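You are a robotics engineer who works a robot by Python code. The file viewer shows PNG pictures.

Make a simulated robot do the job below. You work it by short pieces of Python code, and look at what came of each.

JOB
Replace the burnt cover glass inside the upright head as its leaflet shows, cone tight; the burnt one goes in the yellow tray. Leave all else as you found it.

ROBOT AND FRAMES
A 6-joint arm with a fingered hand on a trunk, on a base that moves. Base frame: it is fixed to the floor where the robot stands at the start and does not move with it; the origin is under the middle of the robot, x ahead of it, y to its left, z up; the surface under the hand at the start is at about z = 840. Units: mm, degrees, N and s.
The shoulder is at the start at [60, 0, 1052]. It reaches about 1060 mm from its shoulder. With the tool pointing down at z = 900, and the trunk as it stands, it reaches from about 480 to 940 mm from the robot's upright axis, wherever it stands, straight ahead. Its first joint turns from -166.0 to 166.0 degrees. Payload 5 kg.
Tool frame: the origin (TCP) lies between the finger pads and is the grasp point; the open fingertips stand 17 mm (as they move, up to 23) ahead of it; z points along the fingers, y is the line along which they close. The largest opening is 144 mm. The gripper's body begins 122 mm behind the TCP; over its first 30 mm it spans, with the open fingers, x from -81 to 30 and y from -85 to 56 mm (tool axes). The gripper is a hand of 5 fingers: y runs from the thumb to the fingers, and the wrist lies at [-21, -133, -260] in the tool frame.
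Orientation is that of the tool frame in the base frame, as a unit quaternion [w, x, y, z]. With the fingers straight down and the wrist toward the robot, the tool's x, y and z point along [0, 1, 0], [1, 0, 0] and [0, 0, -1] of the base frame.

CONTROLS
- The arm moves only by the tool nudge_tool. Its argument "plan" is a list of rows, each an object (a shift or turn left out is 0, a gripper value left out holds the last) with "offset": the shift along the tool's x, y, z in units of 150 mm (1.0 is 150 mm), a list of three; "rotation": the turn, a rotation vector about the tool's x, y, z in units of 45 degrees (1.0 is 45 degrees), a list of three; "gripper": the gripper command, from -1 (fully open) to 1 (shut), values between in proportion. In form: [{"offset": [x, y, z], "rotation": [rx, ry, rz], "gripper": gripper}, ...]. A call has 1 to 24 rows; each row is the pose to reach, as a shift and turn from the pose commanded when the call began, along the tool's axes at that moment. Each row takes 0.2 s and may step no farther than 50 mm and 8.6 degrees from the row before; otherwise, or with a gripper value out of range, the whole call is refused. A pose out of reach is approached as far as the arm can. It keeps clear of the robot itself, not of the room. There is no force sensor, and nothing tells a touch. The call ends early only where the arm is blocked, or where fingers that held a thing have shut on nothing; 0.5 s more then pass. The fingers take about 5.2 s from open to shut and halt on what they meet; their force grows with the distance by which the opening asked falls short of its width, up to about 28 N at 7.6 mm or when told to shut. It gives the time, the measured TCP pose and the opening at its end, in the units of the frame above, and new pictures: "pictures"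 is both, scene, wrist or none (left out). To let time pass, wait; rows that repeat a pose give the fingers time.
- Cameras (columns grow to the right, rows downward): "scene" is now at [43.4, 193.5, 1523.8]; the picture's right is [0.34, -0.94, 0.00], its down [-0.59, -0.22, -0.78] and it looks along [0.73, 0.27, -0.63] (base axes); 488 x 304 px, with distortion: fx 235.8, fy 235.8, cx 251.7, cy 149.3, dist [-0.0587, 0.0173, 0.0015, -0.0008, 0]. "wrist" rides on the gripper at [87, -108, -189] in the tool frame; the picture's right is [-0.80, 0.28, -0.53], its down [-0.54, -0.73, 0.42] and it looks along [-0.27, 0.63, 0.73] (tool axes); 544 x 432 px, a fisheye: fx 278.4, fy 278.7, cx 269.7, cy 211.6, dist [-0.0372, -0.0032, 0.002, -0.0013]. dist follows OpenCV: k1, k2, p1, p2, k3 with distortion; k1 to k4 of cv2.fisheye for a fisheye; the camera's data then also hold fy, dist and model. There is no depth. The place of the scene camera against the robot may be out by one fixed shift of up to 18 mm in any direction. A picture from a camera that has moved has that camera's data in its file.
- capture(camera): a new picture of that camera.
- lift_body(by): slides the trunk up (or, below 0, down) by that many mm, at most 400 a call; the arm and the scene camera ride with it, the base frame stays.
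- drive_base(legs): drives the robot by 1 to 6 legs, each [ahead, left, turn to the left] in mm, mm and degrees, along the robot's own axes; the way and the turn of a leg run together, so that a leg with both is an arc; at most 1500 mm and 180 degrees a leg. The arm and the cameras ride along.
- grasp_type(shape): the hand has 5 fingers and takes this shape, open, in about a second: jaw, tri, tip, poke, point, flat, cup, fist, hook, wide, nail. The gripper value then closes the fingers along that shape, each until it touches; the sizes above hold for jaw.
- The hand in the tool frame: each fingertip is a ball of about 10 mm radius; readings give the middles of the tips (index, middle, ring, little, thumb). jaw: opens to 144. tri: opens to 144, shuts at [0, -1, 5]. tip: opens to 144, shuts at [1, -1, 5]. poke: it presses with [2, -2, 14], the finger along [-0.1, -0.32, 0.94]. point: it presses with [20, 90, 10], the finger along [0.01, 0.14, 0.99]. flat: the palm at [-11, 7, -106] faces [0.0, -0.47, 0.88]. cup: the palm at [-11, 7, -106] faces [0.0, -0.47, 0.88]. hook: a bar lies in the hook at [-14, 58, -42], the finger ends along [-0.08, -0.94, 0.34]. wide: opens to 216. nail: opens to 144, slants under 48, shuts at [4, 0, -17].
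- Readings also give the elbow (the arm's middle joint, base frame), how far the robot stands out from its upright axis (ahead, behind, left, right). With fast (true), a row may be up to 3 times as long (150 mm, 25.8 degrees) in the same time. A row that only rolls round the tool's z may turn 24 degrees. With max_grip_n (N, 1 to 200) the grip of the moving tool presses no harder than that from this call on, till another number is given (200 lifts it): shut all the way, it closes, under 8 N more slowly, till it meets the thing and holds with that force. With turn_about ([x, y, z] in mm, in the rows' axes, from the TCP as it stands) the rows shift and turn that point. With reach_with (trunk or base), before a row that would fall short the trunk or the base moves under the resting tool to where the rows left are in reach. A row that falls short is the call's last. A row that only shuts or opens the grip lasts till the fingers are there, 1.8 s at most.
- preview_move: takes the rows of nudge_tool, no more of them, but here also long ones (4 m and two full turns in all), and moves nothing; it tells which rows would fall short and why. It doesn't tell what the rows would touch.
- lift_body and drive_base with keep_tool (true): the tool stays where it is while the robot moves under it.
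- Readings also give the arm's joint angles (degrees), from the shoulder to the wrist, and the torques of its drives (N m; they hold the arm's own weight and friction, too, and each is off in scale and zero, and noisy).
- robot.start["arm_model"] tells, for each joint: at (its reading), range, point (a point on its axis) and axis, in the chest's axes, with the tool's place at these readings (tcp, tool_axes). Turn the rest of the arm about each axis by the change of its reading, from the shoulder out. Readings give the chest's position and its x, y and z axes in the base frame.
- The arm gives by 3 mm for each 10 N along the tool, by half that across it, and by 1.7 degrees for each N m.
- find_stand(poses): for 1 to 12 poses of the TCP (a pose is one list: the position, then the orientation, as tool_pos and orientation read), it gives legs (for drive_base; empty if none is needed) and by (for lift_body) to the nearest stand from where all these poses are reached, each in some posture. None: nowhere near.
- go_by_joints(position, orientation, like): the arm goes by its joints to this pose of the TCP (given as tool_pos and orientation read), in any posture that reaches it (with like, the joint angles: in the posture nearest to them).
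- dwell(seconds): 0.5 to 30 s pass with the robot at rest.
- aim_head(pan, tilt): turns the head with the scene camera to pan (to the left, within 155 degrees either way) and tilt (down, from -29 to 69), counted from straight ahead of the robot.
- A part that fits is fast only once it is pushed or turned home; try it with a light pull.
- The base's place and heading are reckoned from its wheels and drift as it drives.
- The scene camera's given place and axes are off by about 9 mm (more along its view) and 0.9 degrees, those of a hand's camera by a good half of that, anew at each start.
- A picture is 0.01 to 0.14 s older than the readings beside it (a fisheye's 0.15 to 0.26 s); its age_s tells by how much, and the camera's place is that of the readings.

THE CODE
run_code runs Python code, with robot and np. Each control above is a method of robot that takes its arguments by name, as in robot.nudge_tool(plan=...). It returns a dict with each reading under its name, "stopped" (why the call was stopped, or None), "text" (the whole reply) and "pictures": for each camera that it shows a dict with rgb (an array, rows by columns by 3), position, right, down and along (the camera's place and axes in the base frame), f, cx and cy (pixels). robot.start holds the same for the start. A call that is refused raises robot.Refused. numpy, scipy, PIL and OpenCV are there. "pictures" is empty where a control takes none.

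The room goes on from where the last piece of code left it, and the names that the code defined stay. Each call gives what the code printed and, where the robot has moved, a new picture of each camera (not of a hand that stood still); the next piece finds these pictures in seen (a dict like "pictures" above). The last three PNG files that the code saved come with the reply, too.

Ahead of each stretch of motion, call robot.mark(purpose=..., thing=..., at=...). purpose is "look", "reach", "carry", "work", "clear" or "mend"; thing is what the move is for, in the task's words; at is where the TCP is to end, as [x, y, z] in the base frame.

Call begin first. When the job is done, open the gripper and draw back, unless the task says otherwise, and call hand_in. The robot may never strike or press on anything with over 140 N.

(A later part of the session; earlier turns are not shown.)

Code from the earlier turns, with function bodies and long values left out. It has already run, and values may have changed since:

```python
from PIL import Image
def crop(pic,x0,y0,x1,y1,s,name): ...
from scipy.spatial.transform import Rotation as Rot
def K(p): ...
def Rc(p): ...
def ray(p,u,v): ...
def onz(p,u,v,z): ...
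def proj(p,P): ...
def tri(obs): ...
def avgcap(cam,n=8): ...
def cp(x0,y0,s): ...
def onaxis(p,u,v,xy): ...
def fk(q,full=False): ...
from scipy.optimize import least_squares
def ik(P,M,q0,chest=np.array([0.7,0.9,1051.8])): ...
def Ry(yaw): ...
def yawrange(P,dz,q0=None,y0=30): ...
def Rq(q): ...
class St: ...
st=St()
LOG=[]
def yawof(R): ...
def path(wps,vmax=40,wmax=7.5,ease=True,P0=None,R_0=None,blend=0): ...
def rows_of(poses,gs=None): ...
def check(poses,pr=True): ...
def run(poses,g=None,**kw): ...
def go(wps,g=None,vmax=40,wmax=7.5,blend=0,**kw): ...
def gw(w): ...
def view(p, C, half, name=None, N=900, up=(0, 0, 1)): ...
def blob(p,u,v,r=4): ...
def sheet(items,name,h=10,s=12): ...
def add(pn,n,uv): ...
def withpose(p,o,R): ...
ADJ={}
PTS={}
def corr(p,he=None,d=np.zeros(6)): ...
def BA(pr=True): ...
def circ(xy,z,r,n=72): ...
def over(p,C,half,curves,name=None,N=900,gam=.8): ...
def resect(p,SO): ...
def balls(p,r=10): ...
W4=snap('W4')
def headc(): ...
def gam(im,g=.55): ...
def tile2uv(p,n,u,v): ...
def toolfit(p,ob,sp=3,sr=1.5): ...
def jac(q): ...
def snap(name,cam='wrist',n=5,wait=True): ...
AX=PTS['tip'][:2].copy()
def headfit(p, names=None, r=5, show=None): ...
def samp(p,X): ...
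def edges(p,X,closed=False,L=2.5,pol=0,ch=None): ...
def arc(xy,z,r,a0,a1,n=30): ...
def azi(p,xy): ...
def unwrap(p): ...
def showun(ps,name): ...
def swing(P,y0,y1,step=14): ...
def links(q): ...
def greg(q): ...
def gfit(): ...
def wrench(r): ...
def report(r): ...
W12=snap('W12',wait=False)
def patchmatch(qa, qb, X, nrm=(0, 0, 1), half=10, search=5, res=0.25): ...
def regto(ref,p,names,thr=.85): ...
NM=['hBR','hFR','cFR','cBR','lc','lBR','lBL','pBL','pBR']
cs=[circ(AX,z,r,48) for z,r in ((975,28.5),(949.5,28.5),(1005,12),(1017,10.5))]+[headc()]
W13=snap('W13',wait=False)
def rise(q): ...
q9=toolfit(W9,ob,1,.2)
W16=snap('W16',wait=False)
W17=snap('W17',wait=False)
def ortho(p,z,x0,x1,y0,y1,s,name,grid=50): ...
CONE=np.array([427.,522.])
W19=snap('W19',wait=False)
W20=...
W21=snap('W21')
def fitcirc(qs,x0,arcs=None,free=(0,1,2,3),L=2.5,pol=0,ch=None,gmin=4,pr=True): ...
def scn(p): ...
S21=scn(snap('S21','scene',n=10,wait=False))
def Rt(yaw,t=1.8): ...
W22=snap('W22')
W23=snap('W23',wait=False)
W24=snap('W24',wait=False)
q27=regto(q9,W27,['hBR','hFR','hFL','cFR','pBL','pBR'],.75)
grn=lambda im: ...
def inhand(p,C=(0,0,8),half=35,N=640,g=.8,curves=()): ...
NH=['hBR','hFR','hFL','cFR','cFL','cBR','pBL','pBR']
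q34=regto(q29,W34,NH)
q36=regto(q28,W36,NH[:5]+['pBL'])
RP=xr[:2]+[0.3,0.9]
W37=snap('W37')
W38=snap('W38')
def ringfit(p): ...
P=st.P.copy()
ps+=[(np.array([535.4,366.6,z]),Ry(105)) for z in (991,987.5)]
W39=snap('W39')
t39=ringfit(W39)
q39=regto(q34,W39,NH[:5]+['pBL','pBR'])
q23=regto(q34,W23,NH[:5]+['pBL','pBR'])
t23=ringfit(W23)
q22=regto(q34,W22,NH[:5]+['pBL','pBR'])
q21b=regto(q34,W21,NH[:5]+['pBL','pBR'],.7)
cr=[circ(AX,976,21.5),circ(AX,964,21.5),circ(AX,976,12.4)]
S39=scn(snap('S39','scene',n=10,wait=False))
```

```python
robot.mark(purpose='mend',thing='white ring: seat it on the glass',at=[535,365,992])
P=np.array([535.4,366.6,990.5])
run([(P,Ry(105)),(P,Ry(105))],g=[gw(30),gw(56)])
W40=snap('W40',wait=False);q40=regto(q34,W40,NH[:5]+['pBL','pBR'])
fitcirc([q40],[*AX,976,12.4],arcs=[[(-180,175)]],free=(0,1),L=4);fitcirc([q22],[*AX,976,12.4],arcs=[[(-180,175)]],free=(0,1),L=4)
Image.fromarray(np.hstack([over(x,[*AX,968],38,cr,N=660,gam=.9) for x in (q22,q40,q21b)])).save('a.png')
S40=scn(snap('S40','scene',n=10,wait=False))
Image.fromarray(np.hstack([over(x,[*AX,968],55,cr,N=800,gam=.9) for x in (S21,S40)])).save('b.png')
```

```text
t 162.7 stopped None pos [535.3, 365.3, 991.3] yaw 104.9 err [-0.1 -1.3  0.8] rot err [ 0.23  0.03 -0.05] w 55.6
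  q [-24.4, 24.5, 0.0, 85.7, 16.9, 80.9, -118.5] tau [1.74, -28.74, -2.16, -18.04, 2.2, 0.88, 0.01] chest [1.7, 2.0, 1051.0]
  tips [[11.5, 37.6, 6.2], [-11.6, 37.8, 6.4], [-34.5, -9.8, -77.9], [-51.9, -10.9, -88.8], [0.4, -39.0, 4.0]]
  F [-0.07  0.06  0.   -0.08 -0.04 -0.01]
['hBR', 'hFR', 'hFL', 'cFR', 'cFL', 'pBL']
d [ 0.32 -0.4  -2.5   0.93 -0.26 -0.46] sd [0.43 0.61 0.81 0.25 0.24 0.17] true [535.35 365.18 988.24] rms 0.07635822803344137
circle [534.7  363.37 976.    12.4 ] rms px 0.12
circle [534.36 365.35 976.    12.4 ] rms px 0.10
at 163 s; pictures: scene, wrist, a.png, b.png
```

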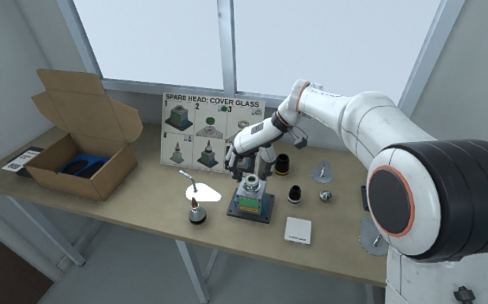

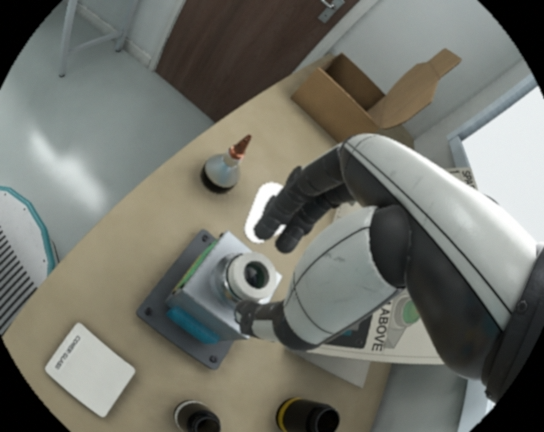

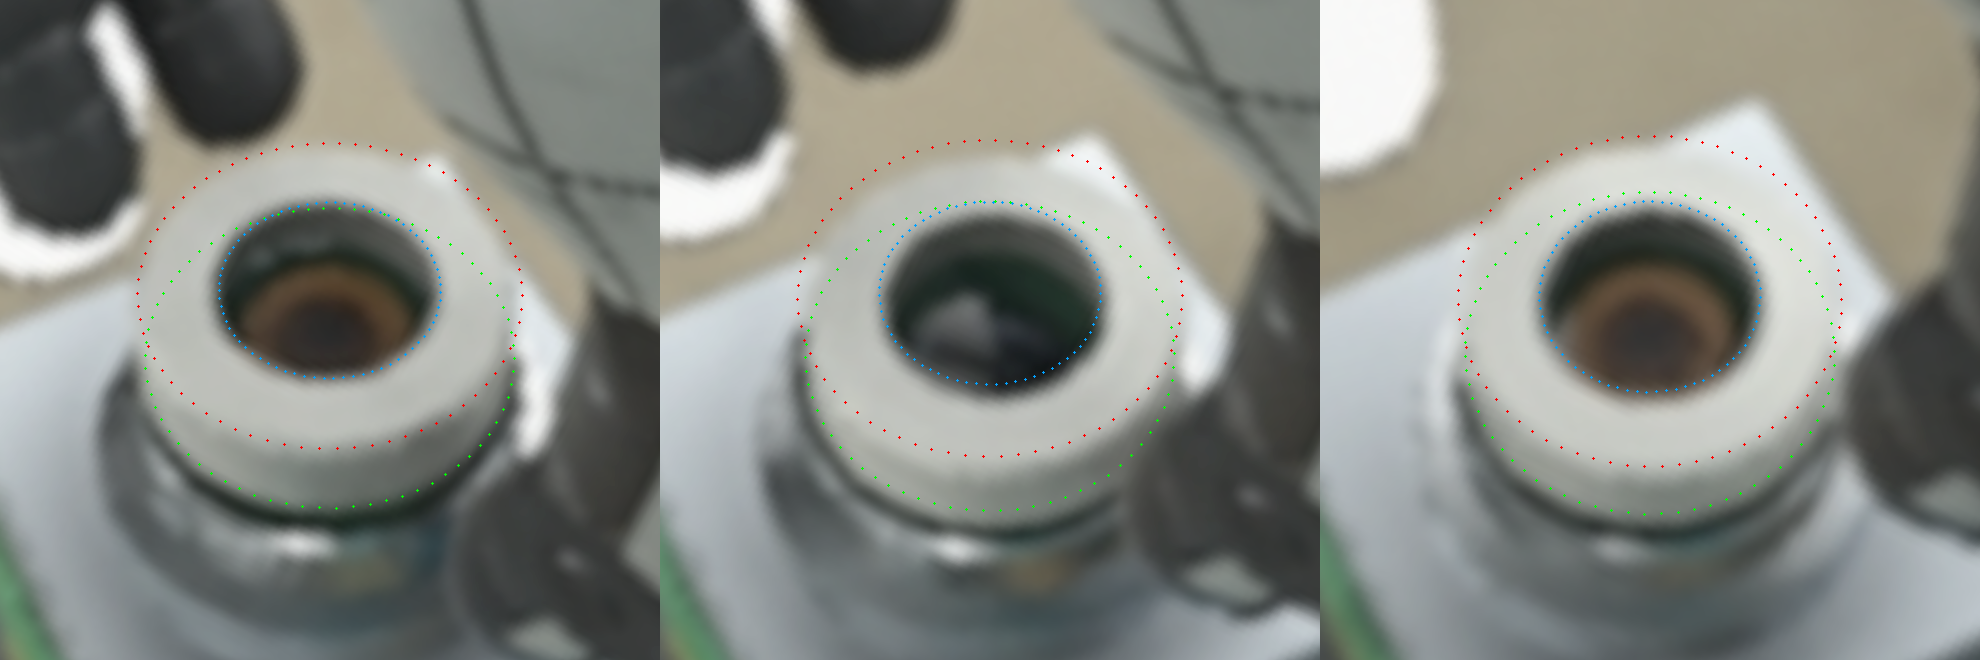

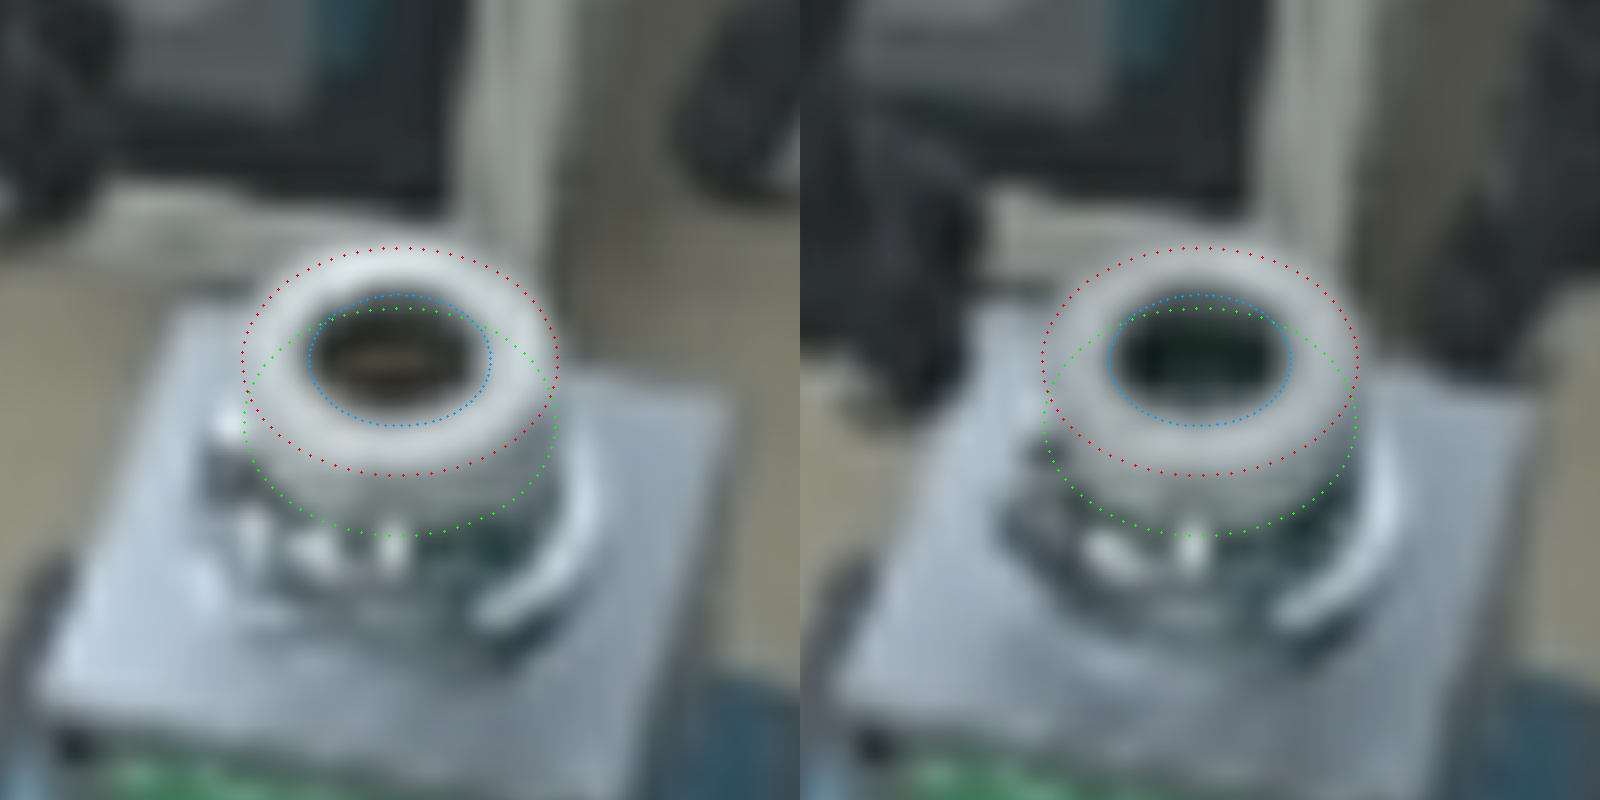

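```python
def reg2(p):
    q=corr(p);ob={n:blob(p,*proj(q,PTS[n])[0],5) for n in ['hBR','hFR','hFL']}
    for n in ['cFR','cFL']:
        uv,m=patchmatch(q9,q,PTS[n],half=5,search=4)
        if m>.8: ob[n]=uv
    return toolfit(p,ob,.7,.15)
r21,r22,r40=reg2(W21),reg2(W22),reg2(W40)
for a in ([r21,S21],[r22,S21],[r40,S40]): fitcirc(a,[*AX,976.7,12.4],L=2.5)
def fittilt(q,x0):
    def pts(y):
        X=circ([0,0],0,y[2],72);return X@Rot.from_rotvec(np.radians([y[3],y[4],0])).as_matrix().T+[y[0],y[1],976.7]
    y=np.array([*x0,12.4,0,0])
    for it in range(4):
        e,n,g=edges(q,pts(y),L=2.5);y=least_squares(lambda v:((proj(q,pts(v))-e)*n).sum(1)*(g>4),y,loss='soft_l1',f_scale=.2).x
    print('tilt fit',y)
for q in (r21,r22,r40): fittilt(q,AX)
for X in (PTS['hFL'],PTS['hFR'],PTS['cFR'],PTS['cFL']): print(patchmatch(S21,S40,X,half=14,search=4)[0]-proj(S21,X)[0])
```

```text
d [ 0.22 -0.22  0.17  0.03 -0.03 -0.04] sd [0.33 0.38 0.59 0.12 0.12 0.12] true [ 534.74  365.82 1026.22] rms 0.32732731768879386
d [ 0.62  0.11 -0.07  0.07 -0.06  0.01] sd [0.25 0.33 0.53 0.13 0.12 0.12] true [535.04 365.22 976.54] rms 0.3694676380936191
d [ 0.32  0.24 -0.19  0.07 -0.02 -0.04] sd [0.27 0.34 0.55 0.13 0.12 0.12] true [535.35 365.82 990.55] rms 0.3731600753589497
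circle [534.74 365.38 977.01  12.32] rms px 0.21
circle [534.41 365.66 977.54  12.42] rms px 0.16
circle [534.96 364.52 977.27  12.39] rms px 0.22
tilt fit [534.77 365.48  12.31  -0.18  -1.83]
tilt fit [534.63 366.23  12.54  -0.69   0.24]
tilt fit [535.08 364.82  12.46  -0.92  -0.68]
[-0.01 -0.01]
[-0.    0.01]
[-0.02  0.04]
[ 0.04 -0.03]
at 163 s; pictures: none, as the robot has not moved
```

```python
robot.mark(purpose='reach',thing='cone on the bench',at=[*CONE,860])
P=st.P.copy()
ps=[(P+[0,0,z],Ry(105)) for z in (5,15)]
ps+=path([([531,373,1025],Ry(105)),([*CONE,1028],Ry(105)),([*CONE,880],Ry(105))],vmax=30,blend=.9,P0=ps[-1][0])
ps+=[(np.array([*CONE,z]),Ry(105)) for z in (869,862,858.5)]
assert check(ps);run(ps,g=gw(80))
W41=snap('W41');q41=corr(W41)
def conefit(p,z=None):
    q=corr(p);x=fitcirc([q],[*q['aP'][:2],q['aP'][2]+5 if z is None else z,28.5],arcs=[[(-70,25)]],free=(0,1),L=5);t=q['aR'].T@(x[:3]-q['aP']);print('cone in tool',t);return t
conefit(W41,864.3);conefit(W20,864.3);conefit(W19,864.3)
Image.fromarray(np.hstack([inhand(p,half=55) for p in (W20,W41)])).save('a.png')
```

```text
rows 18 max joint step 3.4 end [ -43.34   32.63    0.     93.37   33.89   53.1  -107.8 ]
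t 166.8 stopped None pos [426.5, 520.9, 860.6] yaw 104.8 err [-0.5 -1.1  2.1] rot err [-0.13  0.1  -0.18] w 78.4
  q [-43.2, 32.3, 0.0, 93.5, 33.8, 53.3, -107.8] tau [1.69, -31.29, -2.07, -16.81, 1.82, 0.52, -0.02] chest [1.3, 1.5, 1051.2]
  tips [[12.4, 50.5, 6.6], [-12.8, 50.3, 6.2], [-34.5, -9.8, -77.9], [-50.7, -12.4, -87.3], [-0.1, -51.2, 3.8]]
  F [-1.47 -1.17  0.37  0.27 -0.43 -0.24]
circle [426.13 519.47 864.3   28.5 ] rms px 0.10
cone in tool [ 0.61 -0.99 -4.97]
circle [426.31 519.3  864.3   28.5 ] rms px 0.14
cone in tool [ 0.36 -0.76 -8.04]
circle [425.23 519.13 864.3   28.5 ] rms px 0.17
cone in tool [ 0.03 -0.49 -6.64]
at 167 s; pictures: scene, wrist, a.png
```

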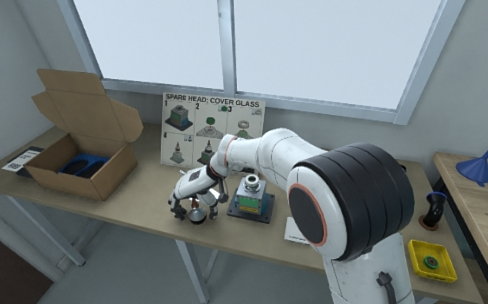

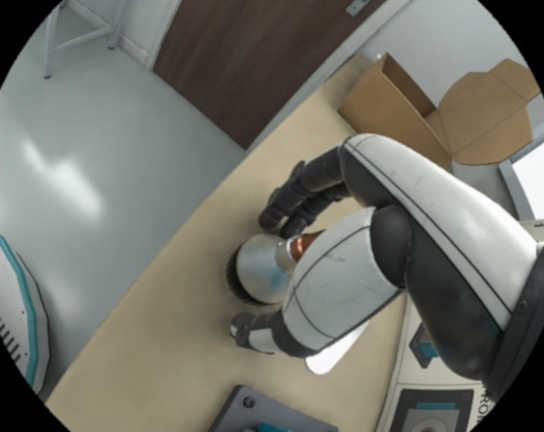

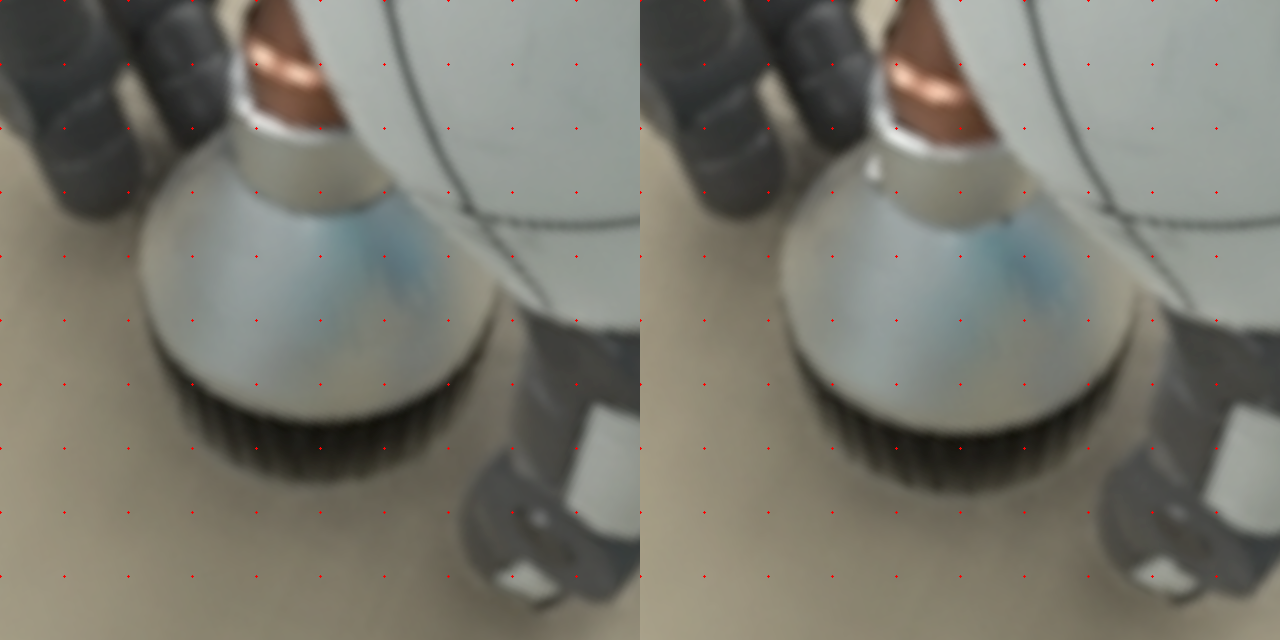

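```python
run([(st.P,st.R)],g=1.,max_grip_n=200)
W42=snap('W42',wait=False);conefit(W42)
assert 42<st.last['width']<50
robot.mark(purpose='carry',thing='cone: onto the head',at=[535,365,975])
P=st.P.copy();XY=[535.6,366.8]
ps=[(P+[0,0,z],Ry(105)) for z in (4,15)]
ps+=path([([*CONE,1022],Ry(118)),([*XY,1026],Ry(153)),([*XY,1008],Ry(153))],vmax=30,blend=.6,P0=ps[-1][0])
ps+=[(np.array([*XY,z]),Ry(153)) for z in (1003,1000)]
assert check(ps);run(ps)
W43=snap('W43');t43=conefit(W43);report(st.last)
q43=regto(ADJ['W7'],W43,NM);print('cone axis',q43['aP']+q43['aR']@t43,AX)
q13=regto(ADJ['W7'],W13,NM);print(fitcirc([q13],[*AX,977,28.5],arcs=[[(-70,25)]],free=(0,1),L=5))
Image.fromarray(np.hstack([inhand(p,C=(0,0,-10),half=55) for p in (W41,W42,W43)])).save('a.png')
S43=scn(snap('S43','scene',n=10,wait=False))
z=q43['aP'][2]+5
over(S43,[*AX,990],70,[circ(AX,z,28.5),circ(AX,z-24,28.5),circ(AX,964,21.5)],'b.png',N=800);
```

```text
t 169.4 stopped None pos [426.7, 520.6, 860.2] yaw 104.8 err [-0.3 -1.4  1.7] rot err [-0.13  0.1  -0.18] w 45.6
  q [-43.2, 32.3, 0.0, 93.5, 33.9, 53.3, -107.9] tau [1.73, -31.12, -2.1, -16.98, 1.59, 0.63, 0.04] chest [1.3, 1.5, 1051.2]
  tips [[13.5, 30.9, 6.0], [-12.8, 30.9, 4.2], [-35.0, -10.7, -85.5], [-50.3, -10.2, -94.7], [0.1, -36.3, 3.8]]
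  F [-0.86 -0.89  0.89 -0.21 -0.21 -0.08]
circle [426.48 519.58 864.36  28.5 ] rms px 0.10
cone in tool [ 0.21 -1.07 -5.  ]
rows 17 max joint step 10.2 end [ -28.25   43.81    0.     54.37  -16.14  129.44 -170.03]
t 173.9 stopped None pos [535.0, 365.7, 1001.6] yaw 152.8 err [-0.6 -1.1  1.6] rot err [-0.28  0.23 -0.17] w 43.9
  q [-28.2, 43.3, 0.0, 54.7, -16.4, 129.6, -170.0] tau [2.2, -34.56, -2.15, -16.7, 2.04, 1.97, 0.02] chest [1.8, 1.2, 1051.1]
  tips [[13.5, 30.9, 6.0], [-12.8, 30.9, 4.2], [-35.7, -7.1, -93.1], [-53.4, -7.5, -100.1], [1.5, -36.5, 4.0]]
  F [-0.57 -0.79  0.6   0.31 -0.18 -0.21]
circle [ 534.66  362.59 1006.18   28.5 ] rms px 0.40
cone in tool [ 1.97 -1.22 -4.99]
t 174.4 stopped None pos [535.1, 365.7, 1001.7] yaw 152.8 err [-0.5 -1.1  1.7] rot err [-0.28  0.23 -0.17] w 43.9
  q [-28.2, 43.3, 0.0, 54.7, -16.4, 129.7, -170.0] tau [1.46, -34.2, -2.28, -17.28, 1.98, 2.08, 0.02] chest [1.8, 1.2, 1051.1]
  tips [[13.5, 30.9, 6.0], [-12.8, 30.9, 4.2], [-35.7, -7.1, -93.1], [-53.4, -7.5, -100.1], [1.5, -36.5, 4.0]]
  F [ 0.9   1.06  1.4  -0.26  0.18  0.14]
['hBR', 'hFR', 'cFR', 'cBR', 'lc', 'lBR', 'lBL', 'pBL', 'pBR']
d [ 0.13  1.46 -0.32 -0.17 -0.27  0.03] sd [0.55 0.45 0.63 0.17 0.24 0.09] true [ 534.59  366.33 1000.86] rms 0.19321591452237658
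cone axis [ 534.77  364.07 1005.87] [534.84 365.2 ]
['hBR', 'hFR', 'cFR', 'cBR', 'lc', 'lBR', 'lBL', 'pBL', 'pBR']
d [ 0.02  0.64 -0.54 -0.04 -0.16 -0.03] sd [0.39 0.34 0.55 0.16 0.22 0.09] true [535.49 365.87 969.3 ] rms 0.10976501631847733
circle [534.44 365.42 977.    28.5 ] rms px 0.38
[534.44 365.42 977.    28.5 ]
at 174 s; pictures: scene, wrist, a.png, b.png
```

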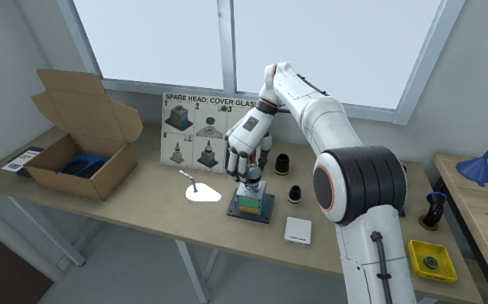

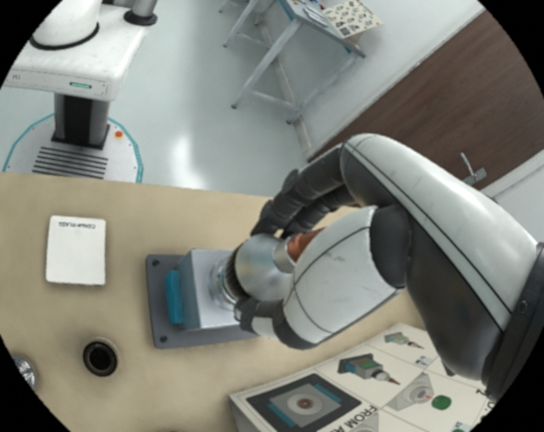

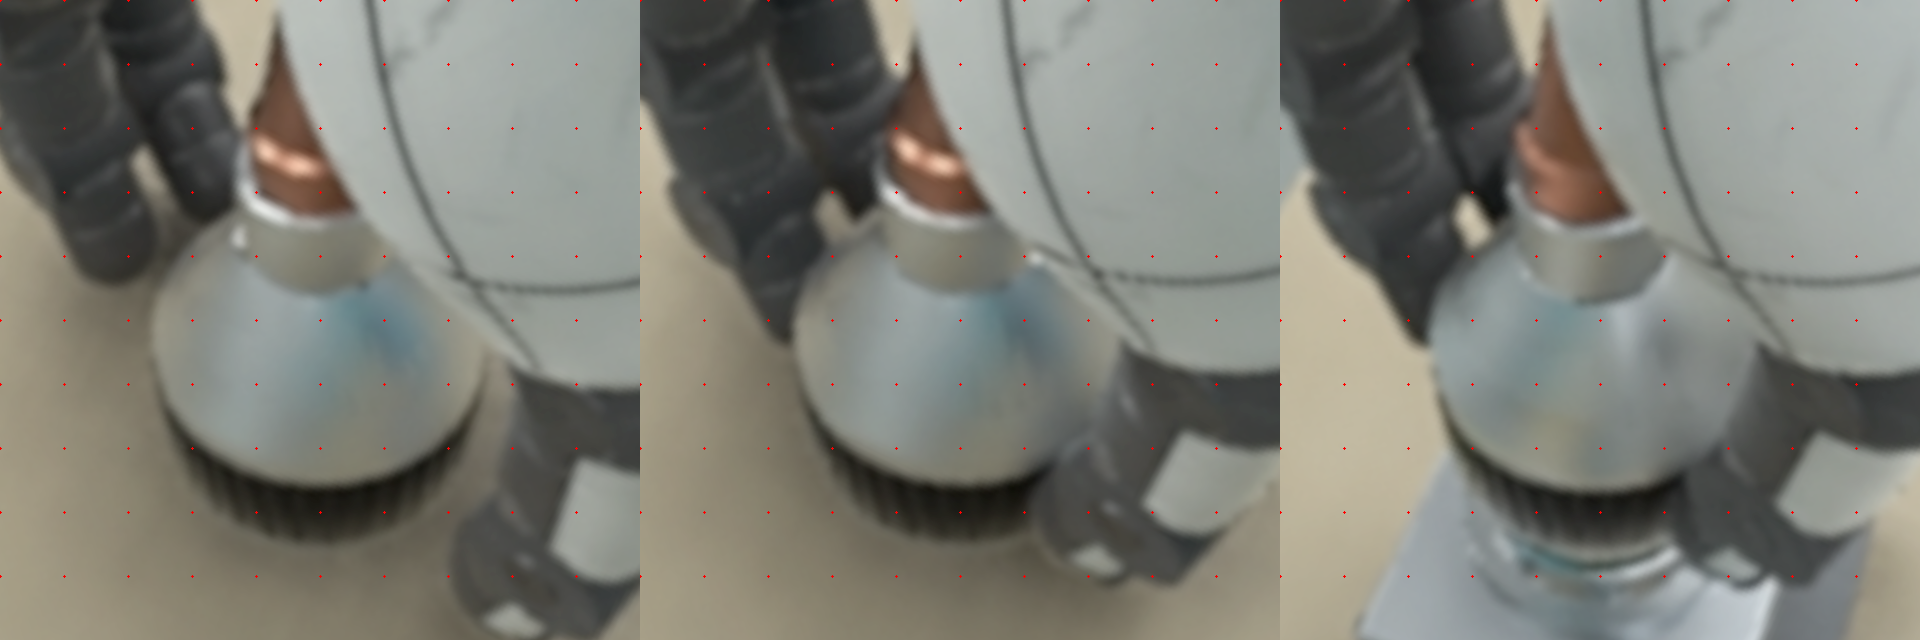

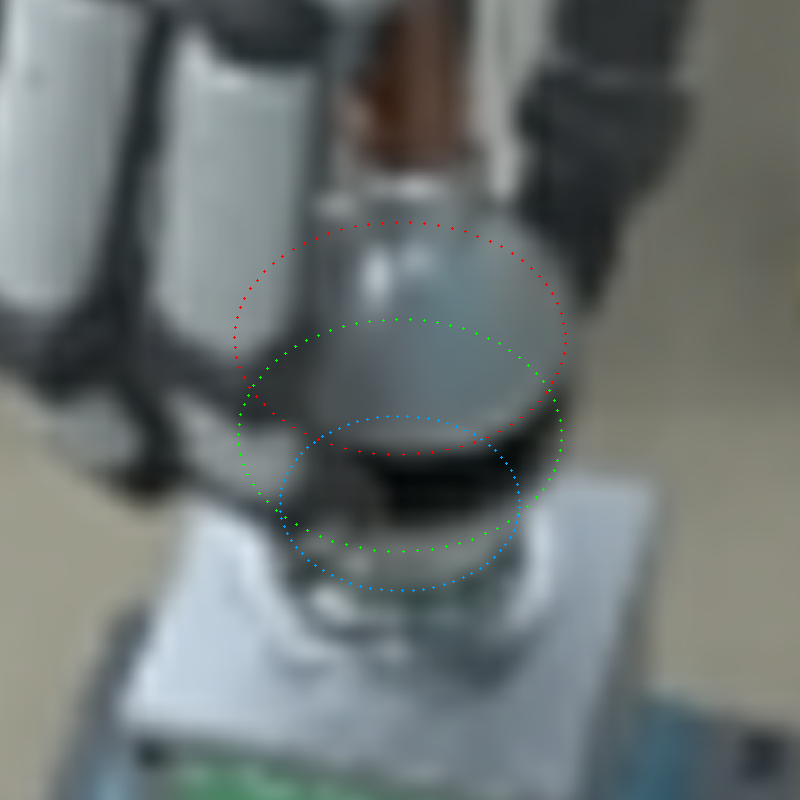

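```python
def Rk(y,t=1.5): return Ry(y)@Rot.from_euler('y',t,degrees=True).as_matrix()
XY=[535.4,366.9]
ps=[(np.array([*XY,z]),Rk(153)) for z in (998.5,996,993,989.5,986,982.5,980)]
assert check(ps);r=run(ps)
if wrench(r)[2]>-2:
    r=run([(np.array([*XY,z]),Rk(153)) for z in (978,976,974,972)])
W44=snap('W44');report(st.last);q44=regto(ADJ['W7'],W44,NM);rise(q44)
q17=regto(ADJ['W7'],W17,NM);rise(q17)
Image.fromarray(np.hstack([over(x,[*AX,975],55,cs[:4],N=800,gam=.7) for x in (q17,q44)])).save('b.png')
```

```text
rows 7 max joint step 2.2 end [ -28.63   45.35    0.     54.67  -16.07  128.16 -169.06]
t 176.1 stopped None pos [535.6, 364.8, 981.9] yaw 152.8 err [ 0.2 -2.1  1.9] rot err [-0.17  0.01 -0.17] w 44.2
  q [-28.5, 44.7, 0.0, 55.2, -16.0, 128.1, -169.0] tau [1.59, -35.51, -2.06, -16.81, 2.05, 1.99, 0.03] chest [1.9, 1.8, 1051.6]
  tips [[13.5, 30.9, 6.0], [-12.8, 31.1, 4.9], [-35.7, -7.1, -93.1], [-53.4, -7.5, -100.1], [1.5, -36.5, 4.0]]
  F [-1.47 -0.26  1.16  0.16 -0.47 -0.21]
t 177.3 stopped None pos [532.8, 366.5, 975.1] yaw 152.7 err [-2.6 -0.4  3.1] rot err [ 0.19  0.09 -0.33] w 44.0
  q [-28.5, 44.8, 0.0, 56.2, -15.0, 126.6, -168.7] tau [3.25, -32.77, -2.11, -14.94, 0.87, 1.67, 0.19] chest [1.8, 2.0, 1051.7]
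  tips [[13.5, 30.9, 6.0], [-12.8, 31.1, 4.9], [-35.7, -7.1, -93.1], [-53.4, -7.5, -100.1], [0.1, -36.7, 3.4]]
  F [-1.49 -3.86 -2.56  0.1  -0.18 -0.17]
t 177.8 stopped None pos [532.8, 366.4, 975.1] yaw 152.7 err [-2.6 -0.5  3.1] rot err [ 0.19  0.09 -0.33] w 44.0
  q [-28.5, 44.8, 0.0, 56.2, -15.0, 126.6, -168.7] tau [3.44, -33.13, -2.09, -15.29, 0.72, 1.69, 0.15] chest [1.8, 2.0, 1051.7]
  tips [[13.5, 30.9, 6.0], [-12.8, 31.1, 4.9], [-35.7, -7.1, -93.1], [-53.4, -7.5, -100.1], [0.1, -36.7, 3.4]]
  F [-0.91 -4.17 -1.62 -0.01 -0.09 -0.01]
['hBR', 'hFR', 'cFR', 'cBR', 'lc', 'lBR', 'lBL', 'pBL', 'pBR']
d [ 0.94  0.86 -0.58 -0.2  -0.19  0.02] sd [0.42 0.35 0.57 0.16 0.23 0.09] true [533.86 367.25 973.64] rms 0.1274584692206284
3.40 -0.60 2.60 
['hBR', 'hFR', 'cFR', 'cBR', 'lc', 'lBR', 'lBL', 'pBL', 'pBR']
d [-0.    0.94 -0.02  0.08 -0.22 -0.09] sd [0.4  0.35 0.55 0.16 0.22 0.09] true [535.29 366.2  971.37] rms 0.11658599487067452
3.60 -0.80 2.80
at 178 s; pictures: scene, wrist, b.png
```

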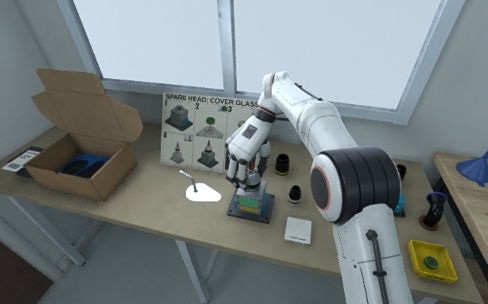

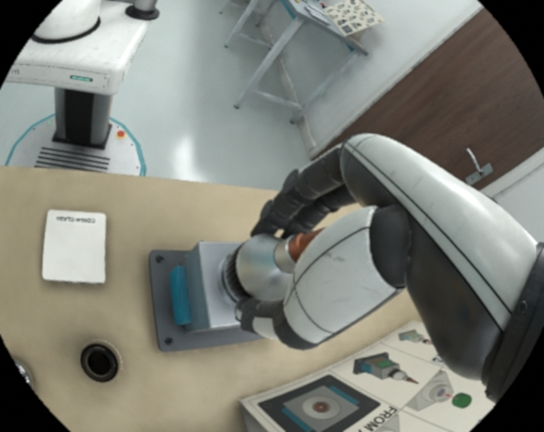

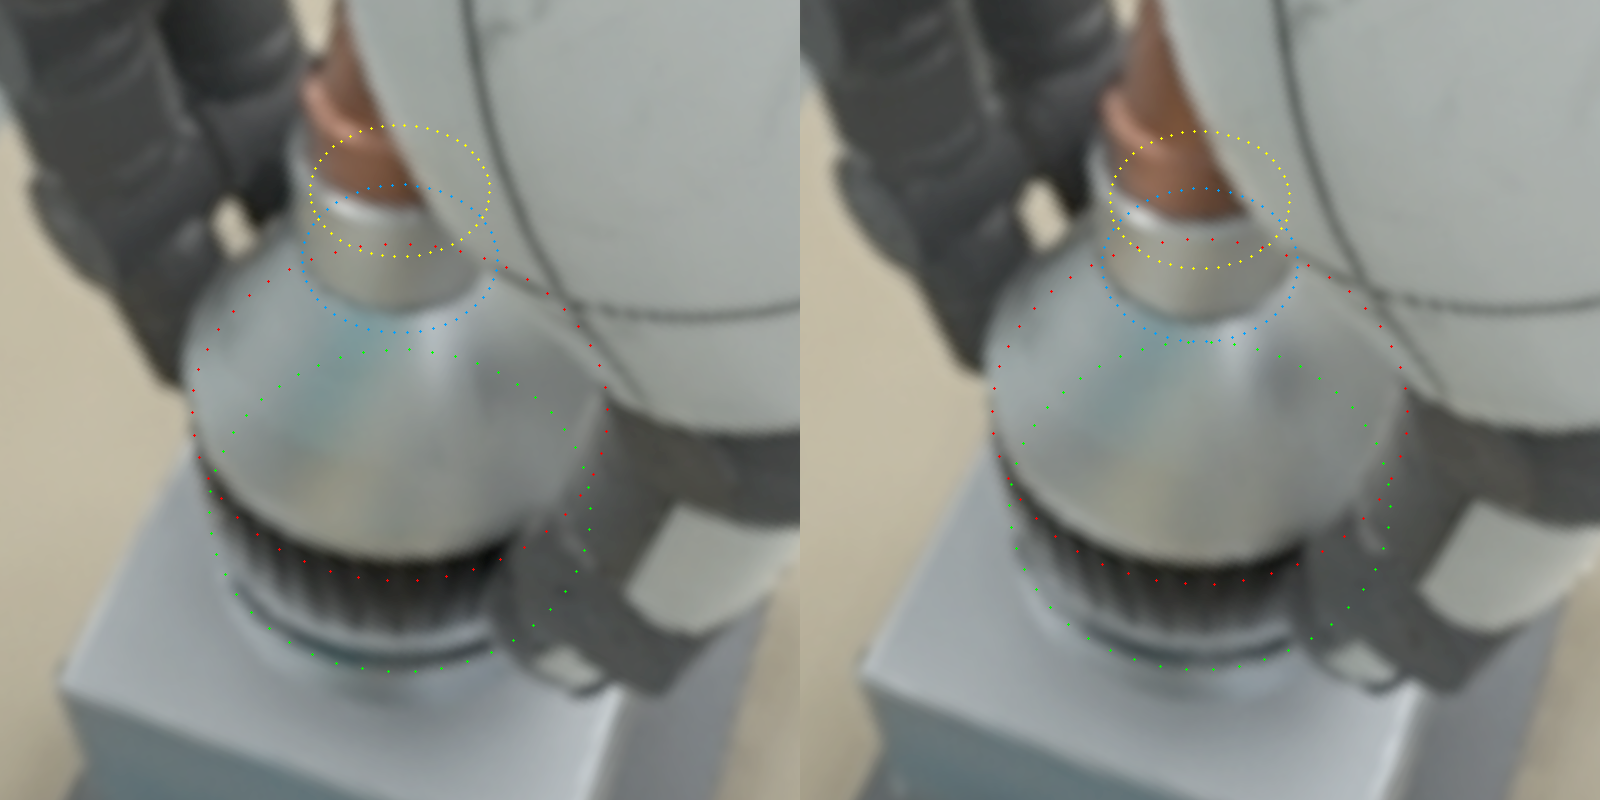

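```python
robot.mark(purpose='work',thing='cone: screw it tight',at=[535,365,968])
AC=np.array([535.6,366.9]);TURN=[0.]
def stroke(y0,y1,z0,z1,off=(0.2,-0.8),t=0,step=8):
    n=int(np.ceil(abs(y1-y0)/step))+1;w=np.ones(n);w[0]=w[-1]=.5;ps=[]
    for s in np.cumsum(w)/w.sum():
        y=y0+(y1-y0)*s;ps.append((np.array([*AC,z0+(z1-z0)*s])-Ry(y)@[*off,0],Rk(y,t)))
    assert check(ps);r=run(ps);TURN[0]+=y0-y1;print('turned',TURN[0]);return r
stroke(153,-102,971.3,970,off=(1.2,-1.2),t=1.5)
W45=snap('W45');NM3=['hBL','hBR','cBL','cBR','lc','lBR','lTR','lBL']
q45=regto(ADJ['W3'],W45,NM3);rise(q45);q4b=regto(ADJ['W3'],W4,NM3);rise(q4b);rise(ADJ['W3'])
showun([W4,W12,W16,W17,W44,W45],'a.png')
```

```text
rows 33 max joint step 22.1 end [-46.62  45.27   0.    56.27 -75.33 141.08  92.87]
t 182.4 stopped None pos [536.4, 364.1, 973.5] yaw -10.5 err [-0.16 -1.4   3.03] rot err [ 0.09 -0.36 -0.11] w 43.3
  q [-46.8, 11.8, 0.0, 106.0, -57.2, 55.0, 68.7] tau [1.47, -23.28, -2.13, -16.73, -1.18, -0.36, -0.15] chest [0.6, 1.6, 1051.9]
  tips [[11.9, 32.3, 5.6], [-11.6, 31.6, 5.7], [-35.7, -7.1, -93.1], [-53.4, -7.5, -100.1], [0.1, -36.7, 3.4]]
  F [-2.84 -1.53 -1.22  0.12  0.07  0.05]
t 185.1 stopped None pos [534.0, 364.2, 974.2] yaw -102.3 err [-0.18 -1.78  4.2 ] rot err [ 0.02 -0.23 -0.29] w 43.0
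  q [-46.5, 44.9, 0.0, 56.2, -75.9, 141.7, 92.6] tau [0.73, -30.31, -2.19, -14.32, -0.22, 0.37, -0.17] chest [0.8, 1.6, 1052.0]
  tips [[11.9, 32.3, 5.6], [-11.3, 31.3, 6.2], [-35.7, -7.1, -93.1], [-53.4, -7.5, -100.1], [0.1, -36.7, 3.4]]
  F [-1.39  1.39 -5.8   0.07  0.04 -0.08]
turned 255.0
['hBL', 'hBR', 'cBL', 'cBR', 'lc', 'lBR', 'lTR', 'lBL']
d [ 0.08  0.58 -0.59 -0.05  0.2  -0.13] sd [0.38 0.38 0.63 0.18 0.25 0.1 ] true [534.39 364.9  972.58] rms 0.06098327603744119
0.80 -1.20 0.10 
['hBL', 'hBR', 'cBL', 'cBR', 'lc', 'lBR', 'lTR', 'lBL']
d [ 0.48  0.83 -0.48 -0.06  0.2  -0.03] sd [0.35 0.35 0.59 0.18 0.25 0.1 ] true [536.32 364.68 965.8 ] rms 0.05995808996006033
-2.10 -1.40 -3.70 
-2.10 -1.45 -3.55 
[  0.32  -0.   974.34]
[  0.87  -3.28 981.93]
[  0.65  -1.92 983.19]
[  0.78  -2.61 983.72]
[  0.7   -4.02 987.62]
[  0.8    0.26 979.34]
at 186 s; pictures: scene, wrist, a.png
```

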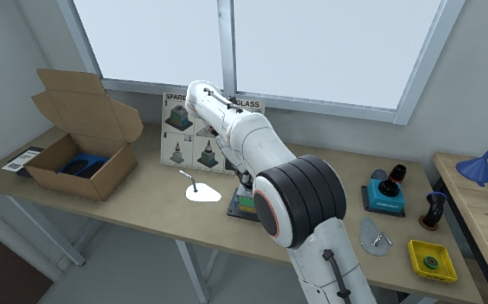

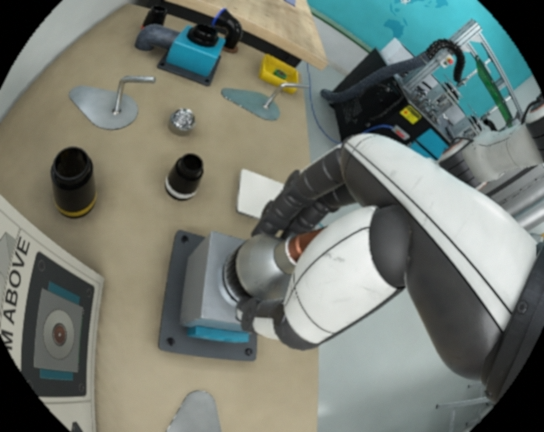

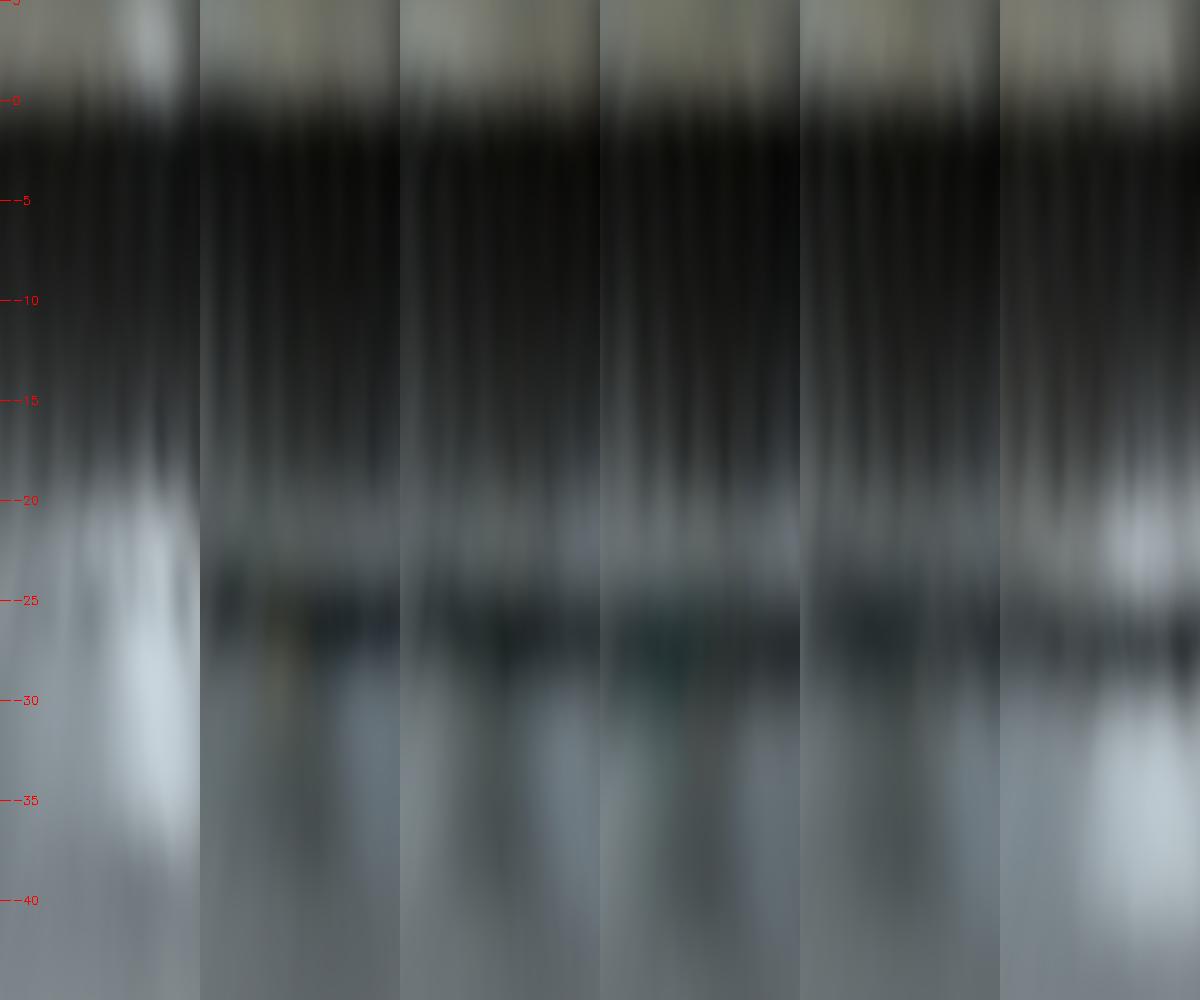

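```python
def regrip(y1,z):
    y0=yawof(st.R);P=np.array([*AC,z])
    run([(st.P,st.R)],g=gw(84))
    run(swing(P,y0,y1,12))
    run([(P,Ry(y1))],g=1.)
_rep=lambda r:(setattr(st,'last',r),LOG.append((st.P.copy(),st.R.copy(),{k:v for k,v in r.items() if k not in('pictures','text')})),print('t',r['t'],r['stopped'],r['tool_pos'],'yaw %.1f'%yawof(Rq(r['orientation'])),'err',np.array(r['tool_pos'])-st.P,'rot',np.degrees(Rot.from_matrix(Rq(r['orientation'])@st.R.T).as_rotvec()),'w',r['width'],end=''))
for z in (969.5,968.2):
    regrip(135,z);stroke(135,-95,z,z-1.8)
W46=snap('W46',wait=False);q46=regto(ADJ['W3'],W46,NM3);rise(q46)
```

```text
t 187.5 None [533.3, 364.9, 969.8] yaw -102.1 err [-0.88 -1.08 -0.2 ] rot [ 0.27 -0.03 -0.06] w 83.8  F [ 0.14  0.52 -0.37 -0.08 -0.02 -0.05]
rows 21 max joint step 32.1 end [ -26.09   37.53    0.     69.02    1.03  106.26 -148.51]
t 191.0 None [534.6, 365.9, 972.0] yaw 58.1 err [-1.  -1.   2.5] rot [-0.28 -0.16  0.12] w 83.8  F [-1.06 -1.26 -0.76  0.32 -0.29 -0.13]
t 192.8 None [534.6, 365.5, 971.9] yaw 134.8 err [-1.  -1.4  2.4] rot [ 0.19 -0.17 -0.18] w 83.8  F [-0.9   0.24 -0.95  0.04 -0.14 -0.13]
t 194.9 None [534.7, 365.2, 971.0] yaw 134.8 err [-0.9 -1.7  1.5] rot [ 0.11  0.04 -0.23] w 47.4  F [ 1.46 -1.44  2.03 -0.08 -0.22 -0.08]
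rows 30 max joint step 21.7 end [-47.04  43.98   0.    58.7  -73.71 135.86  90.22]
t 199.5 None [535.7, 364.9, 970.1] yaw -27.7 err [-0.52 -1.45  1.87] rot [ 0.16 -0.04 -0.15] w 45.6  F [-3.34 -1.75  1.05 -0.21 -0.08 -0.15]
t 201.7 None [535.5, 365.7, 969.2] yaw -94.9 err [ 0.17 -0.42  1.5 ] rot [-0.12 -0.11  0.07] w 45.5  F [-3.45  1.31 -0.32  0.05  0.07 -0.08]
turned 485.0
t 203.6 None [535.0, 365.9, 969.0] yaw -95.0 err [-0.33 -0.22  1.3 ] rot [-0.11  0.   -0.04] w 84.7  F [ 0.36  0.65 -0.04 -0.08  0.05 -0.06]
rows 21 max joint step 30.8 end [ -26.09   37.58    0.     69.13    1.12  106.08 -148.51]
t 207.2 None [533.8, 364.8, 970.4] yaw 60.3 err [-1.8 -2.1  2.2] rot [-0.17 -0.19  0.09] w 84.8  F [ 2.07  0.31 -0.4  -0.1   0.48  0.14]
t 209.1 None [534.5, 365.9, 969.1] yaw 135.0 err [-1.1 -1.   0.9] rot [ 0.04 -0.11  0.03] w 84.8  F [ 0.09  0.7   0.29 -0.29  0.07  0.13]
t 211.2 None [534.0, 366.1, 968.8] yaw 134.8 err [-1.6 -0.8  0.6] rot [-0.06 -0.15 -0.18] w 46.4  F [ 0.32 -0.86  0.67 -0.17 -0.27 -0.08]
rows 30 max joint step 21.8 end [-47.04  44.01   0.    58.82 -73.51 135.59  90.48]
t 215.9 None [534.8, 365.4, 968.5] yaw -27.8 err [-1.42 -0.95  1.57] rot [ 0.1   0.06 -0.25] w 45.3  F [-3.37 -0.26  0.91 -0.27 -0.01 -0.15]
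t 218.0 None [534.3, 363.8, 968.6] yaw -95.0 err [-1.03 -2.32  2.2 ] rot [-0.13 -0.34 -0.04] w 45.0  F [-2.97 -0.3  -2.13 -0.07  0.16 -0.1 ]
turned 715.0
['hBL', 'hBR', 'cBL', 'lc', 'lBR', 'lTR', 'lBL']
d [ 0.38  0.87 -0.32  0.06  0.22  1.93] sd [0.43 0.41 0.68 0.19 0.27 0.11] true [534.95 365.04 967.39] rms 0.11462090141764901
-0.60 -1.00 -1.50
at 218 s; pictures: scene, wrist
```

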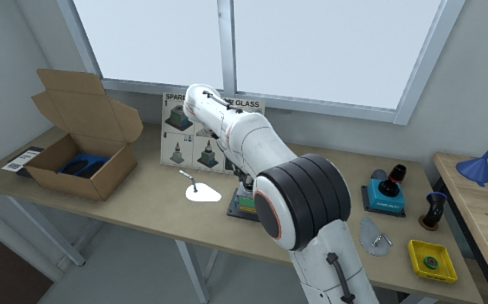

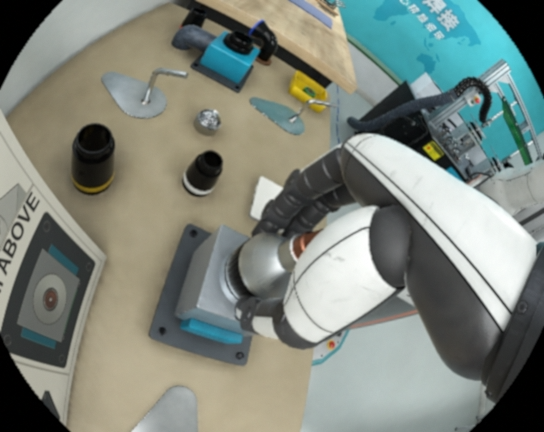

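```python
z=967
regrip(135,z);stroke(135,-95,z,z-1.6)
W47=snap('W47',wait=False);q47=regto(ADJ['W3'],W47,NM3);rise(q47)
```

```text
t 219.9 None [534.1, 365.9, 968.0] yaw -94.7 err [-1.23 -0.22  1.6 ] rot [-0.23 -0.1   0.3 ] w 83.1  F [-0.04  0.18 -0.16 -0.05 -0.01 -0.03]
rows 21 max joint step 31.0 end [ -26.09   37.62    0.     69.23    1.2   105.92 -148.52]
t 223.4 None [533.6, 365.7, 968.1] yaw 60.6 err [-2.  -1.2  1.1] rot [-0.06 -0.22  0.32] w 83.2  F [ 0.37 -0.28 -0.11  0.05  0.24  0.09]
t 225.2 None [535.3, 366.6, 970.3] yaw 135.2 err [-0.3 -0.3  3.3] rot [ 0.45 -0.19  0.18] w 83.2  F [-0.29 -0.59 -0.23  0.08 -0.04 -0.1 ]
t 227.3 None [534.5, 366.1, 968.1] yaw 134.9 err [-1.1 -0.8  1.1] rot [ 0.17  0.19 -0.08] w 45.6  F [-0.22 -1.22  0.86  0.05 -0.39 -0.04]
rows 30 max joint step 21.9 end [-47.05  44.06   0.    58.89 -73.37 135.41  90.65]
t 231.9 None [537.0, 366.0, 967.4] yaw -27.9 err [ 0.78 -0.35  1.53] rot [-0.04 -0.16 -0.31] w 43.7  F [-4.3  -3.38  1.12  0.34 -0.18  0.23]
t 234.2 None [534.7, 364.1, 967.2] yaw -95.0 err [-0.63 -2.02  1.8 ] rot [-0.35 -0.21 -0.04] w 43.3  F [-2.05  1.89 -0.72 -0.03  0.2  -0.05]
turned 945.0
['hBL', 'hBR', 'cBL', 'lc', 'lBR', 'lTR', 'lBL']
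d [-0.03  0.5  -0.32  0.37  0.11  0.  ] sd [0.43 0.4  0.68 0.19 0.27 0.11] true [535.08 364.77 966.58] rms 0.055791428637350086
-1.30 -1.55 -2.50
at 234 s; pictures: scene, wrist
```

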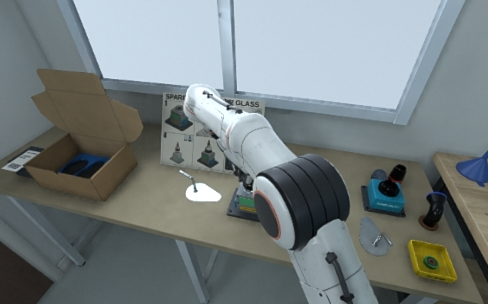

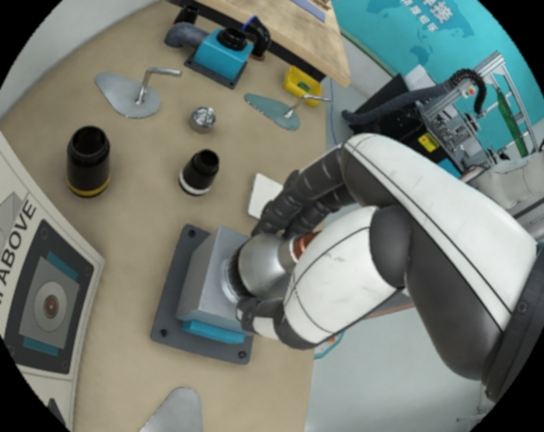

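```python
z=966
regrip(135,z);r=stroke(135,0,z,z-1)
y=0
while y>-90 and wrench(r)[5]>-0.5 and yawof(Rq(r['orientation']))-y<0.9:
    r=stroke(y,y-15,z-1,z-1.05);y-=15
print(r['joint torques'],r['fingertips'])
W48=snap('W48');report(st.last)
```

```text
t 236.0 None [534.2, 364.5, 966.9] yaw -95.0 err [-1.13 -1.62  1.5 ] rot [-0.11  0.   -0.04] w 84.4  F [ 0.29  0.25 -0.21  0.02  0.06 -0.04]
rows 21 max joint step 31.1 end [ -26.09   37.68    0.     69.28    1.26  105.8  -148.52]
t 239.5 None [534.1, 366.0, 968.3] yaw 60.2 err [-1.5 -0.9  2.3] rot [-0.17 -0.19 -0.05] w 84.4  F [ 1.49  0.69 -1.09 -0.11  0.3  -0.  ]
t 241.5 None [534.2, 366.5, 968.1] yaw 134.8 err [-1.4 -0.4  2.1] rot [ 0.06  0.15 -0.23] w 84.4  F [ 0.78 -0.04  0.95 -0.15  0.2   0.18]
t 243.8 None [534.2, 366.5, 968.2] yaw 134.7 err [-1.4 -0.4  2.2] rot [ 0.02  0.26 -0.33] w 45.8  F [-0.17 -0.74  0.64 -0.12 -0.3  -0.07]
rows 18 max joint step 22.1 end [-45.14  11.43   0.   107.79 -53.35  47.14  59.94]
t 247.8 None [535.7, 366.1, 966.7] yaw 0.2 err [-0.7 -0.6  1.7] rot [0.24 0.08 0.16] w 44.7  F [-0.56 -1.    0.64 -0.21  0.06 -0.17]
turned 1080.0
rows 3 max joint step 6.8 end [-47.95  15.14   0.   102.93 -59.26  60.7   70.95]
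t 248.6 None [535.7, 365.9, 966.6] yaw -14.9 err [-0.62 -0.6   1.65] rot [ 0.21 -0.27  0.14] w 45.3  F [-0.08 -1.36 -0.33 -0.11 -0.25 -0.15]
turned 1095.0
rows 3 max joint step 6.9 end [-49.72  19.76   0.    96.57 -62.37  74.51  78.14]
t 249.7 None [535.6, 365.9, 966.6] yaw -29.8 err [-0.59 -0.43  1.65] rot [0.1  0.06 0.16] w 45.1  F [-3.46 -3.49  0.37  0.21  0.09 -0.09]
turned 1110.0
rows 3 max joint step 6.9 end [-50.47  24.98   0.    89.06 -64.4   88.28  83.19]
t 250.6 None [535.9, 366.2, 966.5] yaw -44.7 err [-0.12  0.01  1.55] rot [-0.02 -0.26  0.28] w 44.8  F [-3.45 -2.68  1.2  -0.1  -0.03 -0.37]
turned 1125.0
rows 3 max joint step 6.9 end [-50.25  30.57   0.    80.64 -66.24 101.98  86.83]
t 251.6 None [535.9, 366.0, 966.5] yaw -59.1 err [ 0.07 -0.11  1.55] rot [-0.02 -0.36  0.85] w 43.9  F [-5.13 -3.07  1.08  0.19 -0.09 -0.49]
turned 1140.0
rows 3 max joint step 6.9 end [-49.27  36.33   0.    71.6  -68.52 115.85  89.35]
t 252.6 None [536.0, 364.3, 965.1] yaw -73.4 err [ 0.39 -1.78  0.15] rot [ 0.14 -0.21  1.55] w 44.1  F [-6.96 -2.08  0.79  0.31 -0.28 -0.76]
turned 1155.0
[1.04, -31.57, -2.08, -15.19, -0.57, 2.02, 0.48] [[13.5, 30.4, 4.9], [-11.9, 32.8, 5.6], [-36.4, -5.9, -92.5], [-52.5, -7.4, -100.0], [-4.7, -36.4, 4.2]]
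t 253.1 None [535.8, 364.3, 965.2] yaw -73.3 err [ 0.19 -1.78  0.25] rot [ 0.13 -0.1   1.68] w 44.1  F [-7.14 -2.79 -0.    0.68 -0.54 -0.62]
at 253 s; pictures: scene, wrist
```

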